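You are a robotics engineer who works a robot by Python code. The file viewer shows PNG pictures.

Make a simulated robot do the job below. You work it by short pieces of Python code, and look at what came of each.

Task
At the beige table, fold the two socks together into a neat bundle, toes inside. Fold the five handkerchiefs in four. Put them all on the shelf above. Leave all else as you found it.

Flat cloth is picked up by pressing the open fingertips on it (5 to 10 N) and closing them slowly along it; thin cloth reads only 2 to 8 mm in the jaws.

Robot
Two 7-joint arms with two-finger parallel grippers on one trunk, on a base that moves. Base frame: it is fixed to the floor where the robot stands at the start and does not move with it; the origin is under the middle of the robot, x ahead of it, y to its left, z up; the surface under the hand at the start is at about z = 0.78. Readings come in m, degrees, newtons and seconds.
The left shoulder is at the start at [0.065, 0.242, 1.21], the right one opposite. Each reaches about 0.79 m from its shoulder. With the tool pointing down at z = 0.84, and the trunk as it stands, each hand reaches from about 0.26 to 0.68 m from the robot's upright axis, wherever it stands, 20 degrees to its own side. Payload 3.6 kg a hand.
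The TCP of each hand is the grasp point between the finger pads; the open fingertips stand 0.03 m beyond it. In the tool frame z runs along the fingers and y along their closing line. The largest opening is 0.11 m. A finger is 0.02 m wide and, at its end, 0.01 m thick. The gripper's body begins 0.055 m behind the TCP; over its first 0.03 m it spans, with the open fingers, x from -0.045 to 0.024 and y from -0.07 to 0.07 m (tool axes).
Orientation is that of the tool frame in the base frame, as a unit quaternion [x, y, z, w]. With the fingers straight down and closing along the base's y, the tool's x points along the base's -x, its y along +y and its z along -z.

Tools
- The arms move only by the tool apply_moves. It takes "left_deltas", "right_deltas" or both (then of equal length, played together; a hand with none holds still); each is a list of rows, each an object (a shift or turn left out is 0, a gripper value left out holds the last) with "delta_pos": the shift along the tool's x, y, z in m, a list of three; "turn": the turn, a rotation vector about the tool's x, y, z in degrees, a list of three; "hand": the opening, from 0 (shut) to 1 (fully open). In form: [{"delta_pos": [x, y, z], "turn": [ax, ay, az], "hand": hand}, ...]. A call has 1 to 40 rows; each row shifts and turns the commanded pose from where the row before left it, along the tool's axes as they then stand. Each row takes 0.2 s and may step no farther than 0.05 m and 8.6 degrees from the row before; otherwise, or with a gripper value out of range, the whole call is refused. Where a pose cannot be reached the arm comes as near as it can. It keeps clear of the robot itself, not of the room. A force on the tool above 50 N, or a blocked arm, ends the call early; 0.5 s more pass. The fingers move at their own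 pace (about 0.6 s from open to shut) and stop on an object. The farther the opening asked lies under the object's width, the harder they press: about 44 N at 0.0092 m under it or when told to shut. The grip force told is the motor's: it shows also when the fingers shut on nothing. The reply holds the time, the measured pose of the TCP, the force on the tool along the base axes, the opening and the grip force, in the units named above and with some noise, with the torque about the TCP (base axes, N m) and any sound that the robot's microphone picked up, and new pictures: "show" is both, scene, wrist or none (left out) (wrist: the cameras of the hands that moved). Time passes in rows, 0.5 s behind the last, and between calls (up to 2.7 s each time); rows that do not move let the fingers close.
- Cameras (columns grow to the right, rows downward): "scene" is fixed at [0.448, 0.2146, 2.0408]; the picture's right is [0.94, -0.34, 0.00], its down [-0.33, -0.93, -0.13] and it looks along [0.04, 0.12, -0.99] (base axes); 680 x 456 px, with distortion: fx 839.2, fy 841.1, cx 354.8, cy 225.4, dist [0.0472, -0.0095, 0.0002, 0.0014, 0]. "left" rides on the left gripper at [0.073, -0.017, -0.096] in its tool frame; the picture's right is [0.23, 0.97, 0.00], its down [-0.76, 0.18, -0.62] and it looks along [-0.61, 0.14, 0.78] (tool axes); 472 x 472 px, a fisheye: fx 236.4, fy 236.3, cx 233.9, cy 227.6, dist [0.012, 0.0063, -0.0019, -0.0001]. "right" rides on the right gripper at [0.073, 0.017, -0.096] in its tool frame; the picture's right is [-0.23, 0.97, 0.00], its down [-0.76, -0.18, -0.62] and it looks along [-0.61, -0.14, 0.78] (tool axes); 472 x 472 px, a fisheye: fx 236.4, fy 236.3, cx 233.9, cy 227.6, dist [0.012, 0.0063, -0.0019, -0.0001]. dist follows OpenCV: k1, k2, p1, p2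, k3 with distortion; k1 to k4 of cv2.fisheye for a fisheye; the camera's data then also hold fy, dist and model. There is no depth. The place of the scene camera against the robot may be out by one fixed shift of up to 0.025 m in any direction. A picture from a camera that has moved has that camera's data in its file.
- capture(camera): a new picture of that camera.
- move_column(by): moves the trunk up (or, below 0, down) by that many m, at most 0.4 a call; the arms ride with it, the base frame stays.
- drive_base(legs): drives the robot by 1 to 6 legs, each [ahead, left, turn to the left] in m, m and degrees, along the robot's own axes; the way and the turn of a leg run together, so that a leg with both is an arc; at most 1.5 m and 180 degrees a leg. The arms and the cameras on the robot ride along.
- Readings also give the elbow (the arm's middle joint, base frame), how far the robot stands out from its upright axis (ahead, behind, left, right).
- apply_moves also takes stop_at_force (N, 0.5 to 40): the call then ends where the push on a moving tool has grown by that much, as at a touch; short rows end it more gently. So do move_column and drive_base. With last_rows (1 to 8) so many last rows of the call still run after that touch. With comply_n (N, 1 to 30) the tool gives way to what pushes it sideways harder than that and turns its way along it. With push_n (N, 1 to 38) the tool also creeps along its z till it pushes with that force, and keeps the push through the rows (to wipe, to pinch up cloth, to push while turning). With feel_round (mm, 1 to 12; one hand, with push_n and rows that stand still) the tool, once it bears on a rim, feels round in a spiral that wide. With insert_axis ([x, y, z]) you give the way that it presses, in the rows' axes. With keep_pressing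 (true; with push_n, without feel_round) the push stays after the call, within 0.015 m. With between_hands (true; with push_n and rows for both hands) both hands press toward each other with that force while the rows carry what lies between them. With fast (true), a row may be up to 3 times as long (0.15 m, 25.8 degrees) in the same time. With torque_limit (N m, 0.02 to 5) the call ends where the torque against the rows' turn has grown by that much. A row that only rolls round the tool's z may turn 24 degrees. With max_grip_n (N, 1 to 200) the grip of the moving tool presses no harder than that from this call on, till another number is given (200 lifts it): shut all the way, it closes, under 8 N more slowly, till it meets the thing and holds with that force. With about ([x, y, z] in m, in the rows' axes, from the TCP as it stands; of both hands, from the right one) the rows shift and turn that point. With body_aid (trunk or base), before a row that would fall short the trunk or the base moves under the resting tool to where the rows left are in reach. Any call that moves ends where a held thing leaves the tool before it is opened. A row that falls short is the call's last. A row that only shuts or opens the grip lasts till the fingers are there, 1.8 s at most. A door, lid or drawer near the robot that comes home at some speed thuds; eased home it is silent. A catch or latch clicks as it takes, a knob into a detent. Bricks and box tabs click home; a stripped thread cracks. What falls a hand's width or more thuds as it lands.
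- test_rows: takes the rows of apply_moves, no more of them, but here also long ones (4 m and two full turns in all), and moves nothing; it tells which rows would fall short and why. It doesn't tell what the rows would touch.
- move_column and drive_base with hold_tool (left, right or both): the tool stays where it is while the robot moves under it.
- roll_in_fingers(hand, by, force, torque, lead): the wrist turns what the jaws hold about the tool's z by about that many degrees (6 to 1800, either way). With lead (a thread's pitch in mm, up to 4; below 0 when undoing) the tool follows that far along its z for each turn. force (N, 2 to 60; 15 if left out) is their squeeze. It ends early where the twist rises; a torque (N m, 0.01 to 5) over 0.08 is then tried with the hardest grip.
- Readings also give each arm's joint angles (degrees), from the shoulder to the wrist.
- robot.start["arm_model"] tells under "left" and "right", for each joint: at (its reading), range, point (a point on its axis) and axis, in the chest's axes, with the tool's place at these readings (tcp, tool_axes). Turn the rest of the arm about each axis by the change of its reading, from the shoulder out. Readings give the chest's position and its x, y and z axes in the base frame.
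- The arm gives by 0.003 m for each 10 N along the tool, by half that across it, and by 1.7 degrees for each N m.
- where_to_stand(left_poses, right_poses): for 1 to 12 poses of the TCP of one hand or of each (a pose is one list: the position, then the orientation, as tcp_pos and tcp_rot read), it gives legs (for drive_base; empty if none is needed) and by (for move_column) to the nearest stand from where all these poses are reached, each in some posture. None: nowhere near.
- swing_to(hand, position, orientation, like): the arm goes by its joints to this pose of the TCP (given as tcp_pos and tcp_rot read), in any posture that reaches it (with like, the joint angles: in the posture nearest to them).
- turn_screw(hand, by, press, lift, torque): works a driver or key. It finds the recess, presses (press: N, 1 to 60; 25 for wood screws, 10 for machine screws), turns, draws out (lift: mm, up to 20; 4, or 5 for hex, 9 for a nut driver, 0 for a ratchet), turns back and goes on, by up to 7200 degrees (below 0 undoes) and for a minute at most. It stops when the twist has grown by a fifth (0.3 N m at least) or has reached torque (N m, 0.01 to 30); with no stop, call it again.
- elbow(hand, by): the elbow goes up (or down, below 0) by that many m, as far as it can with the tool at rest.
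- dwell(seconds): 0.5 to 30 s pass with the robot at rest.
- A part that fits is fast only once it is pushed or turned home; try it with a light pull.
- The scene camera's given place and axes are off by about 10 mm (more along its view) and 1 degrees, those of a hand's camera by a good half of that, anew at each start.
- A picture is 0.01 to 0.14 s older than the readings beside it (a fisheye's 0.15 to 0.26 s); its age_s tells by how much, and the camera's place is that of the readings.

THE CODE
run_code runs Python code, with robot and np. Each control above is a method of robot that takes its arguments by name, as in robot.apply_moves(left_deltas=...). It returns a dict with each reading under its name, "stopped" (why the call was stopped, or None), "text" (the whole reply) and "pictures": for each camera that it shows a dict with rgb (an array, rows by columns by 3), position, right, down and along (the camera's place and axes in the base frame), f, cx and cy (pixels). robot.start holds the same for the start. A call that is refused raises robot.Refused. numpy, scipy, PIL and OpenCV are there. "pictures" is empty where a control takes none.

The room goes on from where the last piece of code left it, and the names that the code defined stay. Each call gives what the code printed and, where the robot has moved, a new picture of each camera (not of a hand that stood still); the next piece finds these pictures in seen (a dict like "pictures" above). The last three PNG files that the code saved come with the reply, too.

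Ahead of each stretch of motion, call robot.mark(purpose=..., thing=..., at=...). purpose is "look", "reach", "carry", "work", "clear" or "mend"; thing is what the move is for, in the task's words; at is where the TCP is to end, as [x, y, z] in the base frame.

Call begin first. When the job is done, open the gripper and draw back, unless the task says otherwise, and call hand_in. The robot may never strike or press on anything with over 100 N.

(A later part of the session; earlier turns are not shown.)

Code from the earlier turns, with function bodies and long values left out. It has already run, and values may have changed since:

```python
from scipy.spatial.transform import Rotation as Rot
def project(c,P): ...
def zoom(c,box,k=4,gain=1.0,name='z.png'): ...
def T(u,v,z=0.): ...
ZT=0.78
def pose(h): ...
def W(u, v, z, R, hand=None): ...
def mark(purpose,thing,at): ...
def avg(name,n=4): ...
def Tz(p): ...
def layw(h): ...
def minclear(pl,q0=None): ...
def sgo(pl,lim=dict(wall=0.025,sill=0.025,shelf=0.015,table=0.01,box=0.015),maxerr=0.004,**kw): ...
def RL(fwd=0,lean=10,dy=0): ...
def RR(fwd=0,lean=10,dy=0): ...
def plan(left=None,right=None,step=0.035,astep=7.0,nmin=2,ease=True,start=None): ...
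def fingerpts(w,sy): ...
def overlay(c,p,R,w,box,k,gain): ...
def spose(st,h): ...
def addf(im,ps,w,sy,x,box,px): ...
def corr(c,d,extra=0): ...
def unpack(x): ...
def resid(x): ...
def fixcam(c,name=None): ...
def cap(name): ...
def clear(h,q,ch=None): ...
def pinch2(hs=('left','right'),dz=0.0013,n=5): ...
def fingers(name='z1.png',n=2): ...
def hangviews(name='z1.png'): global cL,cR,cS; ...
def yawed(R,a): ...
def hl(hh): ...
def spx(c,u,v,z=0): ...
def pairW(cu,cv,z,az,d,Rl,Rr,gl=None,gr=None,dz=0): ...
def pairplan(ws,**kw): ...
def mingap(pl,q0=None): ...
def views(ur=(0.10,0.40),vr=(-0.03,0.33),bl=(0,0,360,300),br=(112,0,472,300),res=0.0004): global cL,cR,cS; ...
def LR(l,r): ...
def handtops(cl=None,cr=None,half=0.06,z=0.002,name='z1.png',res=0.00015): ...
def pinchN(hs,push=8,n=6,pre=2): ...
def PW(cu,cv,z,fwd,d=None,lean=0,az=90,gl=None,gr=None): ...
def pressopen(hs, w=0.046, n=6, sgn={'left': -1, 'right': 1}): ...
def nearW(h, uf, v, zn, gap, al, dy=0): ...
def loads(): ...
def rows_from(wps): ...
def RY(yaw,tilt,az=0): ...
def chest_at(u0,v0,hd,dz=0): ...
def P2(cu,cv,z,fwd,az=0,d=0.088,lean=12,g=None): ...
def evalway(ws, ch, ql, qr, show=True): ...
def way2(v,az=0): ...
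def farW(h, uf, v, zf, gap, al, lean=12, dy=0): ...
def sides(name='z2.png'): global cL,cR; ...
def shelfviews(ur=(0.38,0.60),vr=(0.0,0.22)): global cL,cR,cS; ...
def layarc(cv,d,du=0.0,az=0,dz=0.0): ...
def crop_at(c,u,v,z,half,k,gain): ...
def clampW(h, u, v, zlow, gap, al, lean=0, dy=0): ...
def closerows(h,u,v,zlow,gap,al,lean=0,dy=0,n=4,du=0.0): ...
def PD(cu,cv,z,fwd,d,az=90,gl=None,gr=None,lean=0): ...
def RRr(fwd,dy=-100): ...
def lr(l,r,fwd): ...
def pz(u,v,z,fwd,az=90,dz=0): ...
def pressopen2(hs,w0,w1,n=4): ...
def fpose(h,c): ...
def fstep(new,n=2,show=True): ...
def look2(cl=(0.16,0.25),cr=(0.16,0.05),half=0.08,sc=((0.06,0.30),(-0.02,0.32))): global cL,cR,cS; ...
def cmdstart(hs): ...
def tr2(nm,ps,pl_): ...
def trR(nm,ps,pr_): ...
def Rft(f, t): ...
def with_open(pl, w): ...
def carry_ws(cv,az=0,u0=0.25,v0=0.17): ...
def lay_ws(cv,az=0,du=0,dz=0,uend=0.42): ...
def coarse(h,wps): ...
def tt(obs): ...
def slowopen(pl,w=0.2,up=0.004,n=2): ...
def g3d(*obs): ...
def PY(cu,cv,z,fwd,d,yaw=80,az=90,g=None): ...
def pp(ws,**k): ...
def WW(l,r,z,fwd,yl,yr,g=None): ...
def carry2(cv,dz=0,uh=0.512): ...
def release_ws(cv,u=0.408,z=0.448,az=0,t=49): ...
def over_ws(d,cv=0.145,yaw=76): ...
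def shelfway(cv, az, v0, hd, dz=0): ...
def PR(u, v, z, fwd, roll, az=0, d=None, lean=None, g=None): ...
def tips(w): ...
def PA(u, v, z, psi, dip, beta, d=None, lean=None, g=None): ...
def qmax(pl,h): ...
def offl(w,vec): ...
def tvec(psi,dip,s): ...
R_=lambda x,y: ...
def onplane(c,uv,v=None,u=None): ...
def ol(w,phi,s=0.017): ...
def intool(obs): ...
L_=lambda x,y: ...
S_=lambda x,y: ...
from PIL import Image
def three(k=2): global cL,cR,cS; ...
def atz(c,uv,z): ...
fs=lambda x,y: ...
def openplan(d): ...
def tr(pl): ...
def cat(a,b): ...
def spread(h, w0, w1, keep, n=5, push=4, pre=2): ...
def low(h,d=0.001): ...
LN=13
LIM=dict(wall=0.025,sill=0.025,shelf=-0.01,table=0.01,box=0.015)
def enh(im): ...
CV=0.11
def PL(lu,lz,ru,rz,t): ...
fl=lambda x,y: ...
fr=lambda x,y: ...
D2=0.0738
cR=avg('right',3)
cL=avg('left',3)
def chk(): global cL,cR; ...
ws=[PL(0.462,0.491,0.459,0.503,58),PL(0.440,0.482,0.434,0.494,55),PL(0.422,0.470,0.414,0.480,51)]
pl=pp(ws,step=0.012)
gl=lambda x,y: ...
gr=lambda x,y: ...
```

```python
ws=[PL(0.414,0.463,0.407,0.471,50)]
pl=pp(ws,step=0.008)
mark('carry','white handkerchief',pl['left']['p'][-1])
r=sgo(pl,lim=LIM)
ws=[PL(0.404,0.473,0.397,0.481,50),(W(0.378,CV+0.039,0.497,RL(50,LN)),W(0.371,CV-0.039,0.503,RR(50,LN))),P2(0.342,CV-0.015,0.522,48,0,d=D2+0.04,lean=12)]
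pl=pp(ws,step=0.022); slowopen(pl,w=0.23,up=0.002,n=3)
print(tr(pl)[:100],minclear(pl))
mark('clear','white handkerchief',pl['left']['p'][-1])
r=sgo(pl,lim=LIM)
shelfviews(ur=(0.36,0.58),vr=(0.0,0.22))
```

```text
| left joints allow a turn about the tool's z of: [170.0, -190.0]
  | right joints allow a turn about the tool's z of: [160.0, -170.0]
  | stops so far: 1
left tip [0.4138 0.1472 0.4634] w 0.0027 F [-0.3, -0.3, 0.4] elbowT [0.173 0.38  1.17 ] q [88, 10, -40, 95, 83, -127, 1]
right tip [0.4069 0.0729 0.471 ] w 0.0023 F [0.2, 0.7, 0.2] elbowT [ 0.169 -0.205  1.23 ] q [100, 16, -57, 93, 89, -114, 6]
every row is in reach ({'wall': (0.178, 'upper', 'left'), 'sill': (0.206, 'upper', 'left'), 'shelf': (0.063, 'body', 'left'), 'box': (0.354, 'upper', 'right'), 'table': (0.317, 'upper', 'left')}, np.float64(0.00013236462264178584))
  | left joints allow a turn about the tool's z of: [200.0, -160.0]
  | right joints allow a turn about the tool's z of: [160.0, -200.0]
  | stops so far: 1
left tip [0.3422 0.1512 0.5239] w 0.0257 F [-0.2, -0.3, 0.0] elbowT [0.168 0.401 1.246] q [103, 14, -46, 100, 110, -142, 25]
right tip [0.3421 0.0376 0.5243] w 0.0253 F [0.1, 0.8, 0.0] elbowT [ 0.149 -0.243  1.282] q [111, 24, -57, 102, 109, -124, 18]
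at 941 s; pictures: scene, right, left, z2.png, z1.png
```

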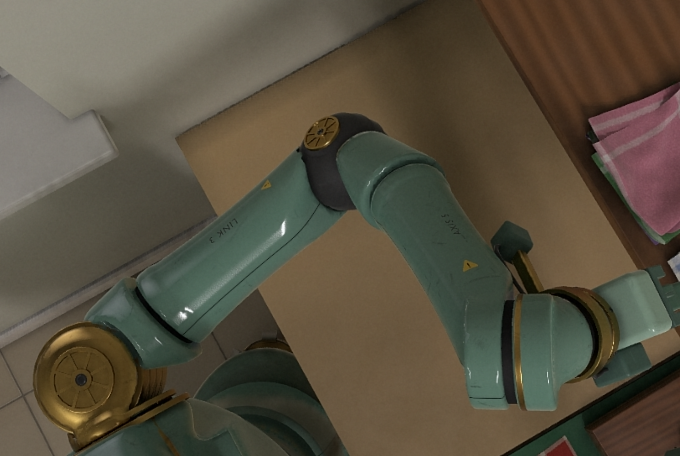

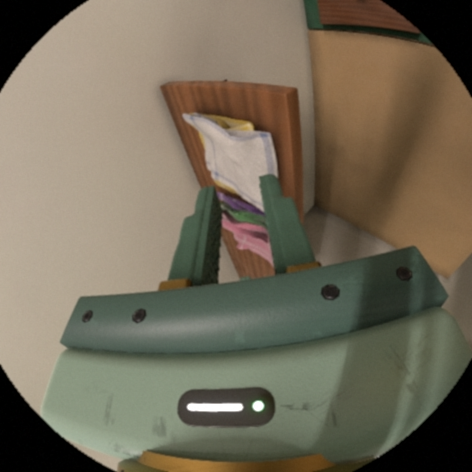

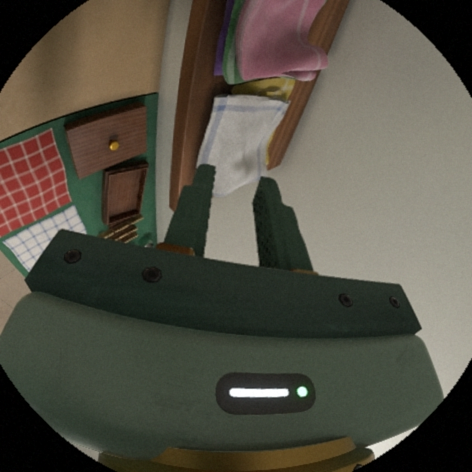

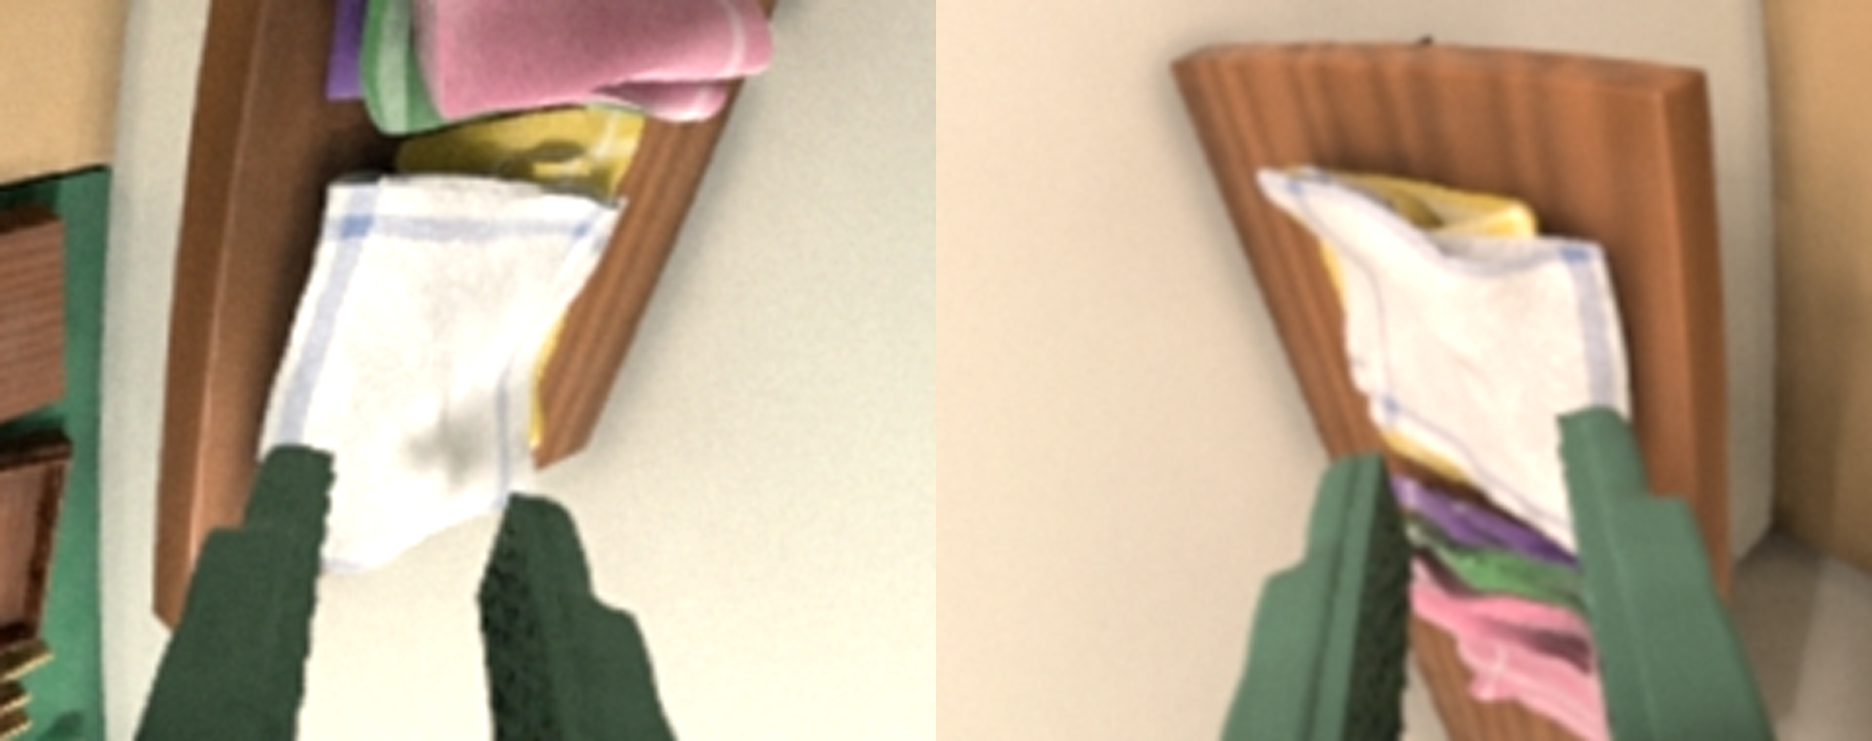

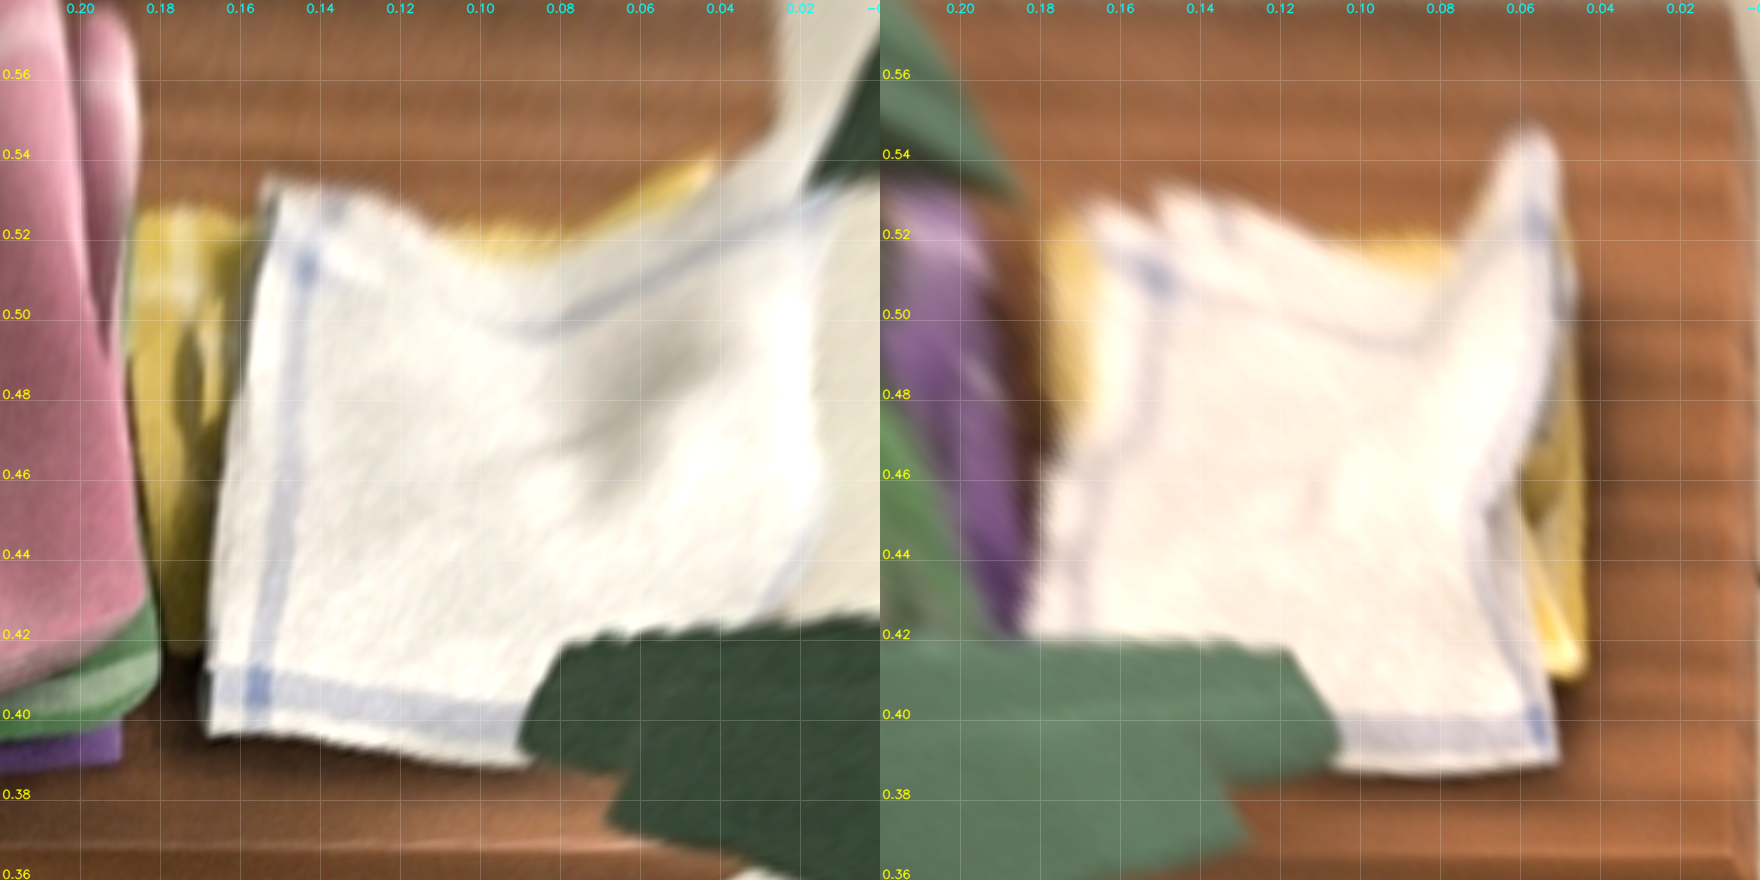

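```python
cL=avg('left',6); cR=avg('right',6); cS=avg('scene',4)
Image.fromarray(np.hstack([zoom(cL,(190,75,310,205),7.4,1.25,None),zoom(cR,(170,95,290,225),7.4,1.1,None)])).save('z2.png')
Image.fromarray(np.hstack([zoom(cL,(0,0,472,472),1.9,1.6,None),zoom(cR,(0,0,472,472),1.9,1.3,None)])).save('z1.png')
print(tt([(cL,gl(578,228)),(cR,gr(1390,403))]))
print(tt([(cL,gl(620,205)),(cR,gr(1372,420))]))
```

```text
(array([0.5058, 0.146 , 0.4386]), array([0., 0.]))
(array([0.5174, 0.1565, 0.4431]), array([0.0007, 0.0007]))
at 941 s; pictures: z2.png, z1.png
```

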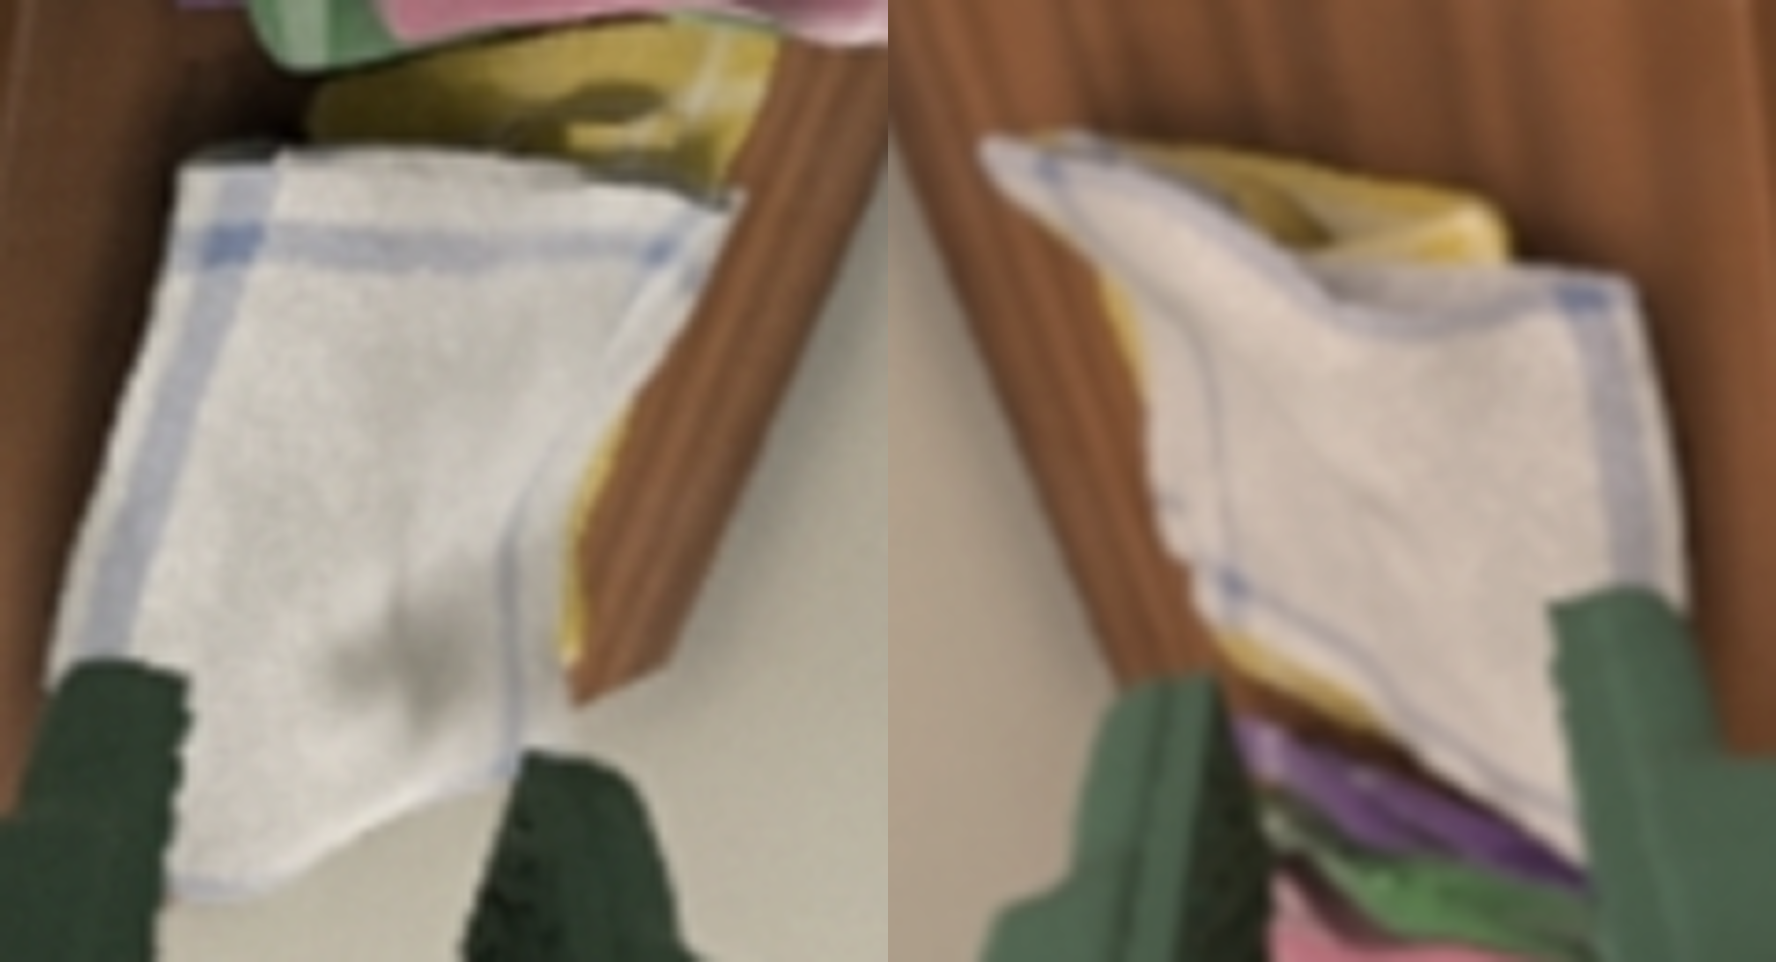

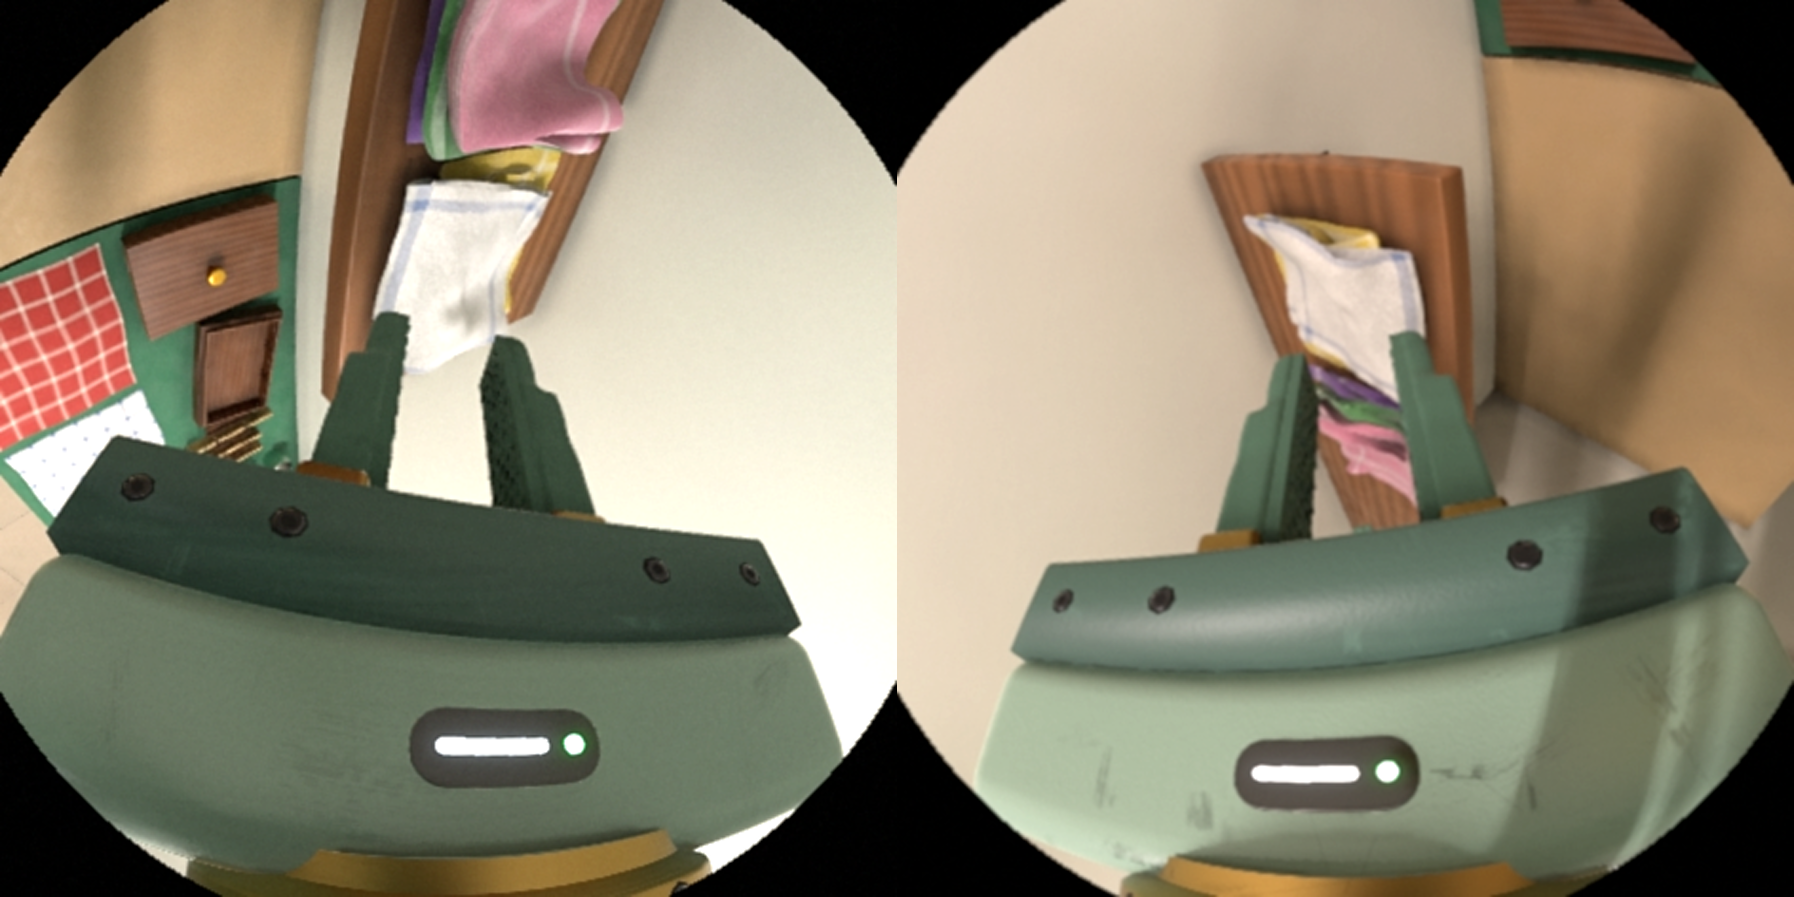

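```python
ws=[P2(0.305,0.105,0.50,43,0,d=0.15,lean=10,g=0.6),P2(0.26,0.115,0.43,33,0,d=0.20,lean=8,g=1.0)]
pl=pp(ws,step=0.025)
print(tr(pl)[:400],len(pl['left']['rows']),minclear(pl),mingap(pl))
print([r.get('hand') for r in pl['left']['rows']])
print(robot.start['arm_model']['left'] if False else '')
```

```text
every row is in reach 8 ({'wall': (0.087, 'upper', 'left'), 'sill': (0.185, 'upper', 'left'), 'shelf': (0.084, 'finger', 'left'), 'box': (0.377, 'finger', 'right'), 'table': (0.363, 'upper', 'left')}, np.float64(0.00011133029897170151)) (0.06, 'body', 'body')
[0.2927026822002511, 0.4181080466007533, 0.574864752101381, 0.6831412113372657, 0.7821595827943701, 0.8811779542514746, 0.9603926514171581, 1.0]
at 941 s; pictures: scene
```

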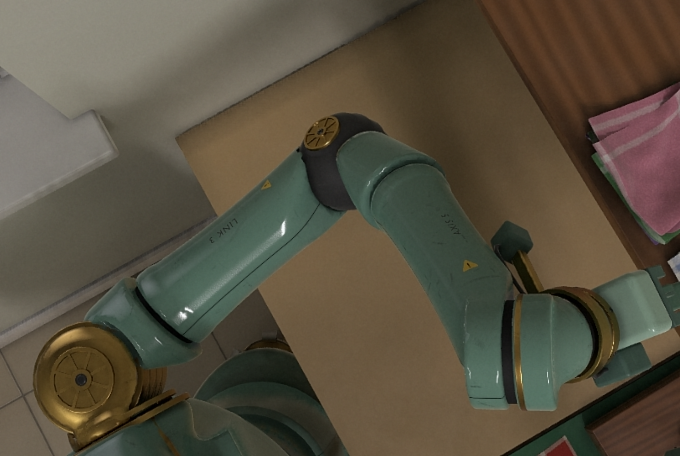

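```python
ws=[P2(0.31,0.10,0.518,45,0,d=0.14,lean=10,g=0.6),P2(0.27,0.10,0.485,40,0,d=0.17,lean=8,g=1.0)]
pl=pp(ws,step=0.022)
t=tr(pl); print(t[:200],minclear(pl),mingap(pl))
assert t.startswith('every row')
mark('clear','white handkerchief',pl['left']['p'][-1])
r=sgo(pl,lim=LIM)
cap('scene'); cL=avg('left',4); cR=avg('right',4); cS=avg('scene',3)
Image.fromarray(np.hstack([zoom(cL,(0,0,472,472),1.9,1.6,None),zoom(cR,(0,0,472,472),1.9,1.3,None)])).save('z1.png')
```

```text
every row is in reach ({'wall': (0.119, 'upper', 'left'), 'sill': (0.21, 'upper', 'left'), 'shelf': (0.084, 'finger', 'left'), 'box': (0.41, 'upper', 'right'), 'table': (0.363, 'upper', 'left')}, np.float64(0.00017622134878711053)) (0.06, 'body', 'body')
  | left joints allow a turn about the tool's z of: [230.0, -170.0]
  | right joints allow a turn about the tool's z of: [170.0, -230.0]
  | stops so far: 1
left tip [0.2697 0.1856 0.4844] w 0.1096 F [-0.7, 0.3, -0.1] elbowT [0.138 0.466 1.285] q [112, 28, -58, 115, 130, -138, 40]
right tip [0.27   0.0151 0.4843] w 0.11 F [-0.3, 0.7, 0.2] elbowT [ 0.122 -0.278  1.312] q [119, 31, -67, 115, 126, -126, 34]
at 943 s; pictures: scene, right, left, z1.png
```

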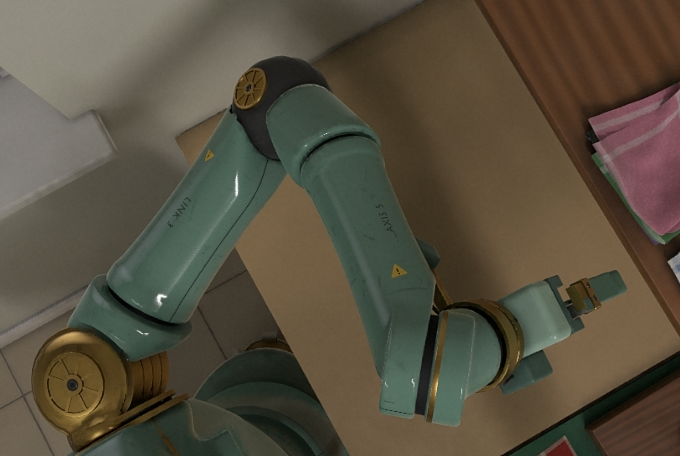

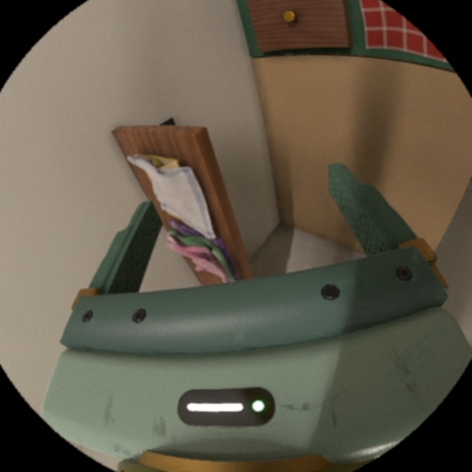

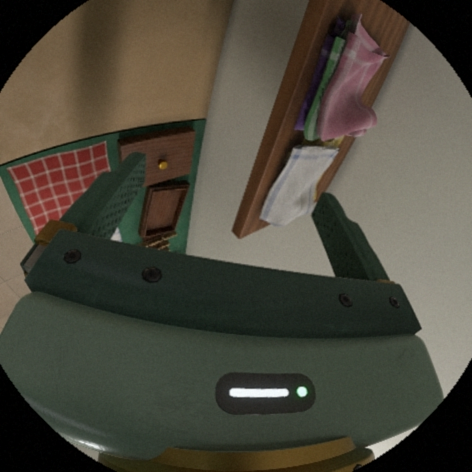

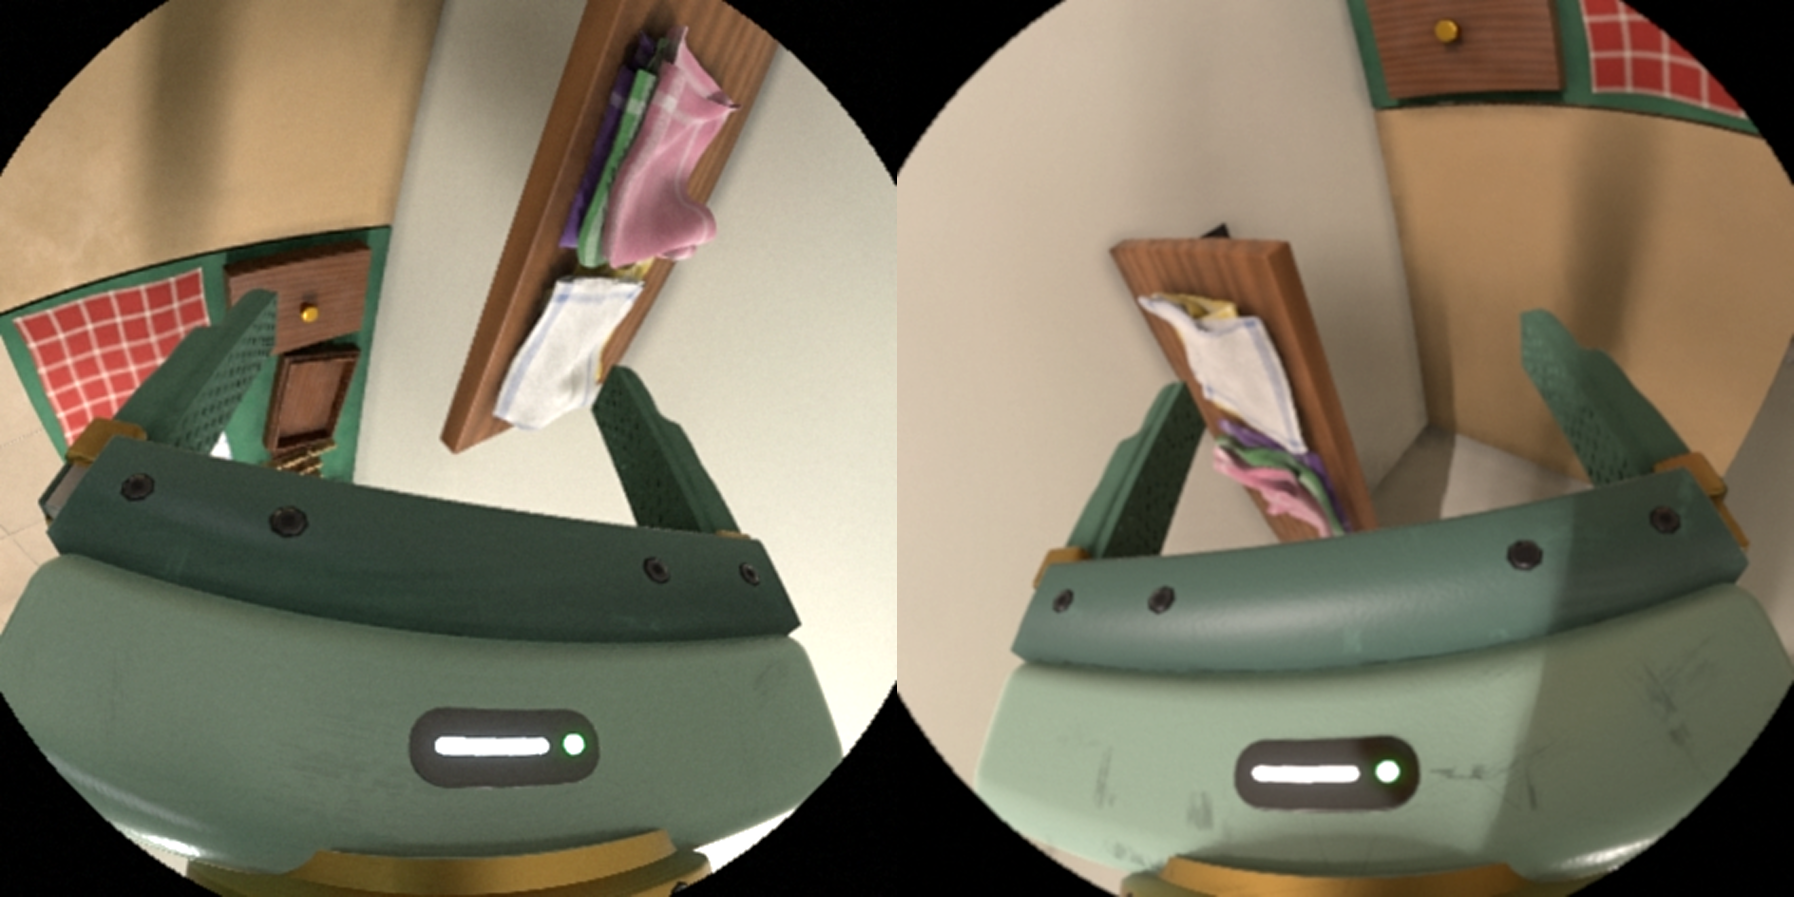

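```python
S_=T(0.457,0.535,ZT+0.45)
for nm,c in (('L',cL),('R',cR),('S',cS)):
    print(nm,project(c,S_[None,None,:]).round(0),Tz(c['position']).round(3))
p,R=pose('left')[:2] if isinstance(pose('left'),tuple) else (None,None)
def camat(c,p0,R0,p1,R1):
    d=dict(c); M=R1@R0.T
    d['position']=p1+M@(np.array(c['position'])-p0)
    for k in ('right','down','along'): d[k]=M@np.array(c[k])
    return d
for ax in ([0,1,0],[0,-1,0]):
  for a in (8,14,20):
    R1=R@Rot.from_rotvec(np.radians(a)*np.array(ax)).as_matrix()
    print(ax,a,project(camat(cL,p,R,p,R1),np.array([[T(0.457,0.485,ZT+0.44),T(0.457,0.585,ZT+0.44)]])).round(0).tolist())
pr,Rr_=pose('right')[:2]
for ax in ([0,1,0],[0,-1,0]):
  for a in (8,14,20):
    R1=Rr_@Rot.from_rotvec(np.radians(a)*np.array(ax)).as_matrix()
    print('R',ax,a,project(camat(cR,pr,Rr_,pr,R1),np.array([[T(0.457,0.485,ZT+0.44),T(0.457,0.585,ZT+0.44)]])).round(0).tolist())
import glob,os
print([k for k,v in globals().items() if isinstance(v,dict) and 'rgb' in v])
```

```text
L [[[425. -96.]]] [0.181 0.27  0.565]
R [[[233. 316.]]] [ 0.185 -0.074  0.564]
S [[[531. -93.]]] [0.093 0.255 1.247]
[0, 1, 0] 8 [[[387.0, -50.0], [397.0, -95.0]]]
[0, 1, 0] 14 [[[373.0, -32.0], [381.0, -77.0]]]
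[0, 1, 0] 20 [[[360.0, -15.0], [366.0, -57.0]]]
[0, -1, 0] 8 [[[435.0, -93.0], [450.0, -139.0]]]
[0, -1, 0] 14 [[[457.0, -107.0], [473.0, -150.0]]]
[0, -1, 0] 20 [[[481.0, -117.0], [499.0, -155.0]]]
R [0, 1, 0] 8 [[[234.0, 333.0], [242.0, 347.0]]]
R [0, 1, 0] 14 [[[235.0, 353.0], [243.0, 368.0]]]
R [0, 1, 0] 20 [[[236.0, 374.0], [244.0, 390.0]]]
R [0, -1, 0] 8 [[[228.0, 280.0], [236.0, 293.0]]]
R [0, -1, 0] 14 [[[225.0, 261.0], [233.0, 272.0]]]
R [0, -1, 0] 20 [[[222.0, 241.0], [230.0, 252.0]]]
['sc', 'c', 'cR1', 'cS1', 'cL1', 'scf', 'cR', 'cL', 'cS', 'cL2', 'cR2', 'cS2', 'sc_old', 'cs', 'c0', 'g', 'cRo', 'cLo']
at 943 s; pictures: none, as the robot has not moved
```

```python
R1=Rr_@Rot.from_rotvec(np.radians([0,-18,0])).as_matrix()
pl=plan(right=[(pr+np.array([0,0,0.02]),R1,None)])
t=tr(pl); print(t[:200],minclear(pl))
assert t.startswith('every row')
mark('look','socks',pl['right']['p'][-1])
r=sgo(pl,lim=LIM)
cap('scene'); cR=avg('right',8)
uv=project(cR,S_[None,None,:])[0,0]; print(uv)
x,y=int(uv[0]),int(uv[1])
Image.fromarray(zoom(cR,(x-60,y-70,x+60,y+30),9,1.6,None)).save('z2.png')
```

```text
every row is in reach ({'wall': (0.602, 'body', 'right'), 'sill': (0.627, 'body', 'right'), 'shelf': (0.104, 'finger', 'right'), 'box': (0.398, 'upper', 'right'), 'table': (0.368, 'upper', 'right')}, np.float64(2.847042127433277e-06))
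  | right joints allow a turn about the tool's z of: [170.0, -220.0]
  | stops so far: 1
left tip [0.2697 0.1847 0.4847] w 0.1096 F [-0.5, 0.0, 0.2] elbowT [0.139 0.465 1.286] q [113, 27, -58, 114, 130, -138, 40]
right tip [0.2681 0.0237 0.5071] w 0.11 F [-0.1, 0.3, 0.6] elbowT [ 0.129 -0.298  1.257] q [106, 34, -49, 115, 122, -116, 19]
[228.9424737  249.95923586]
at 944 s; pictures: scene, right, z2.png
```

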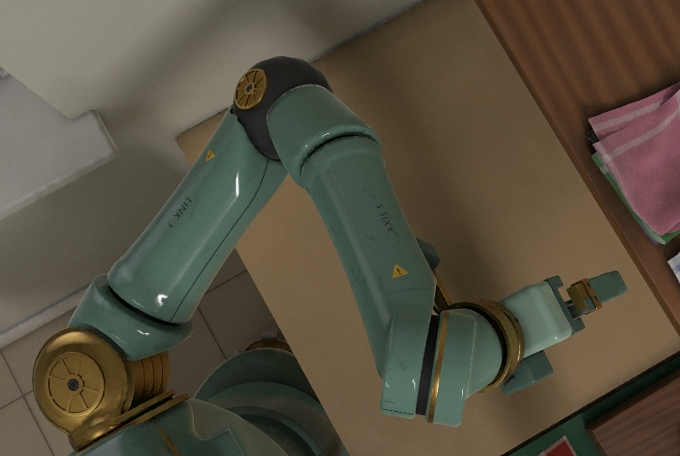

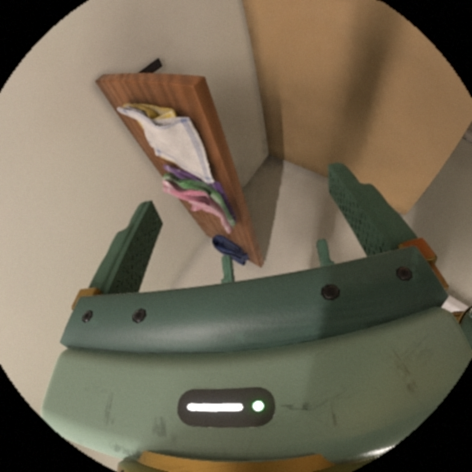

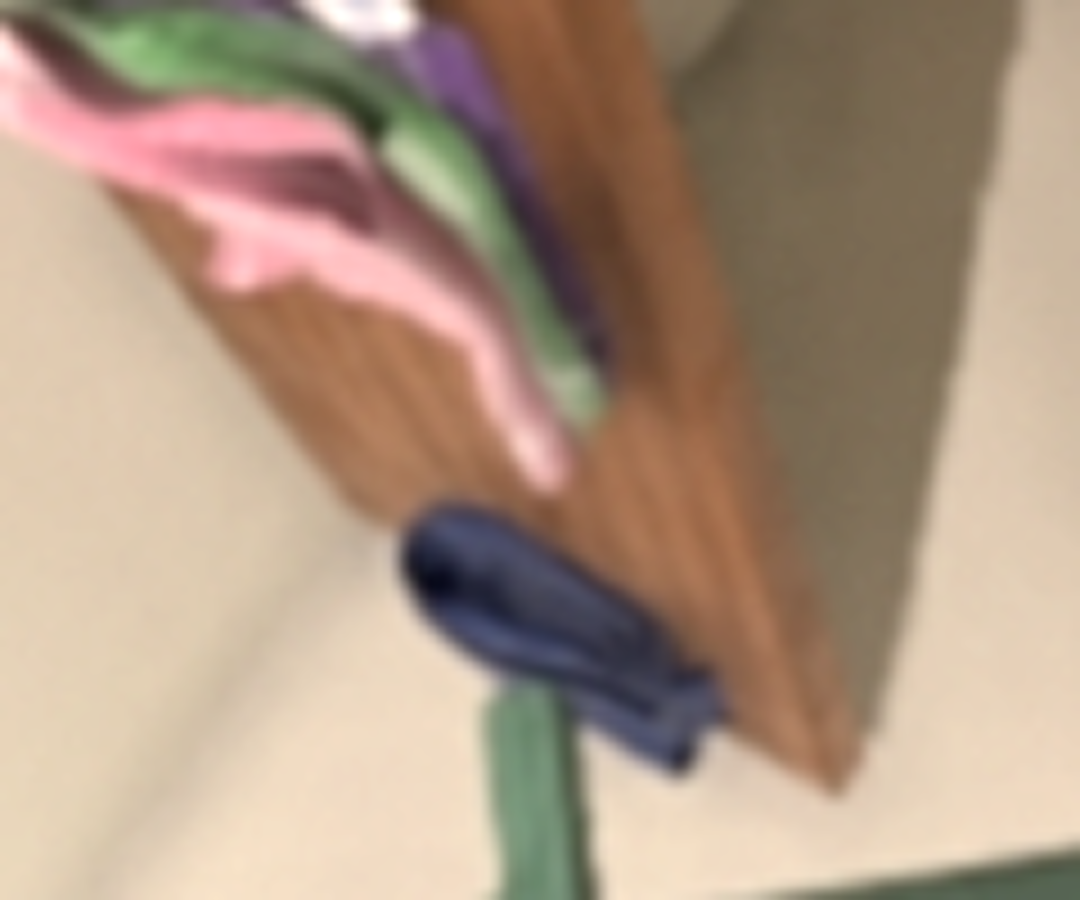

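Request:
hand_in()

```text
Handed in.
```

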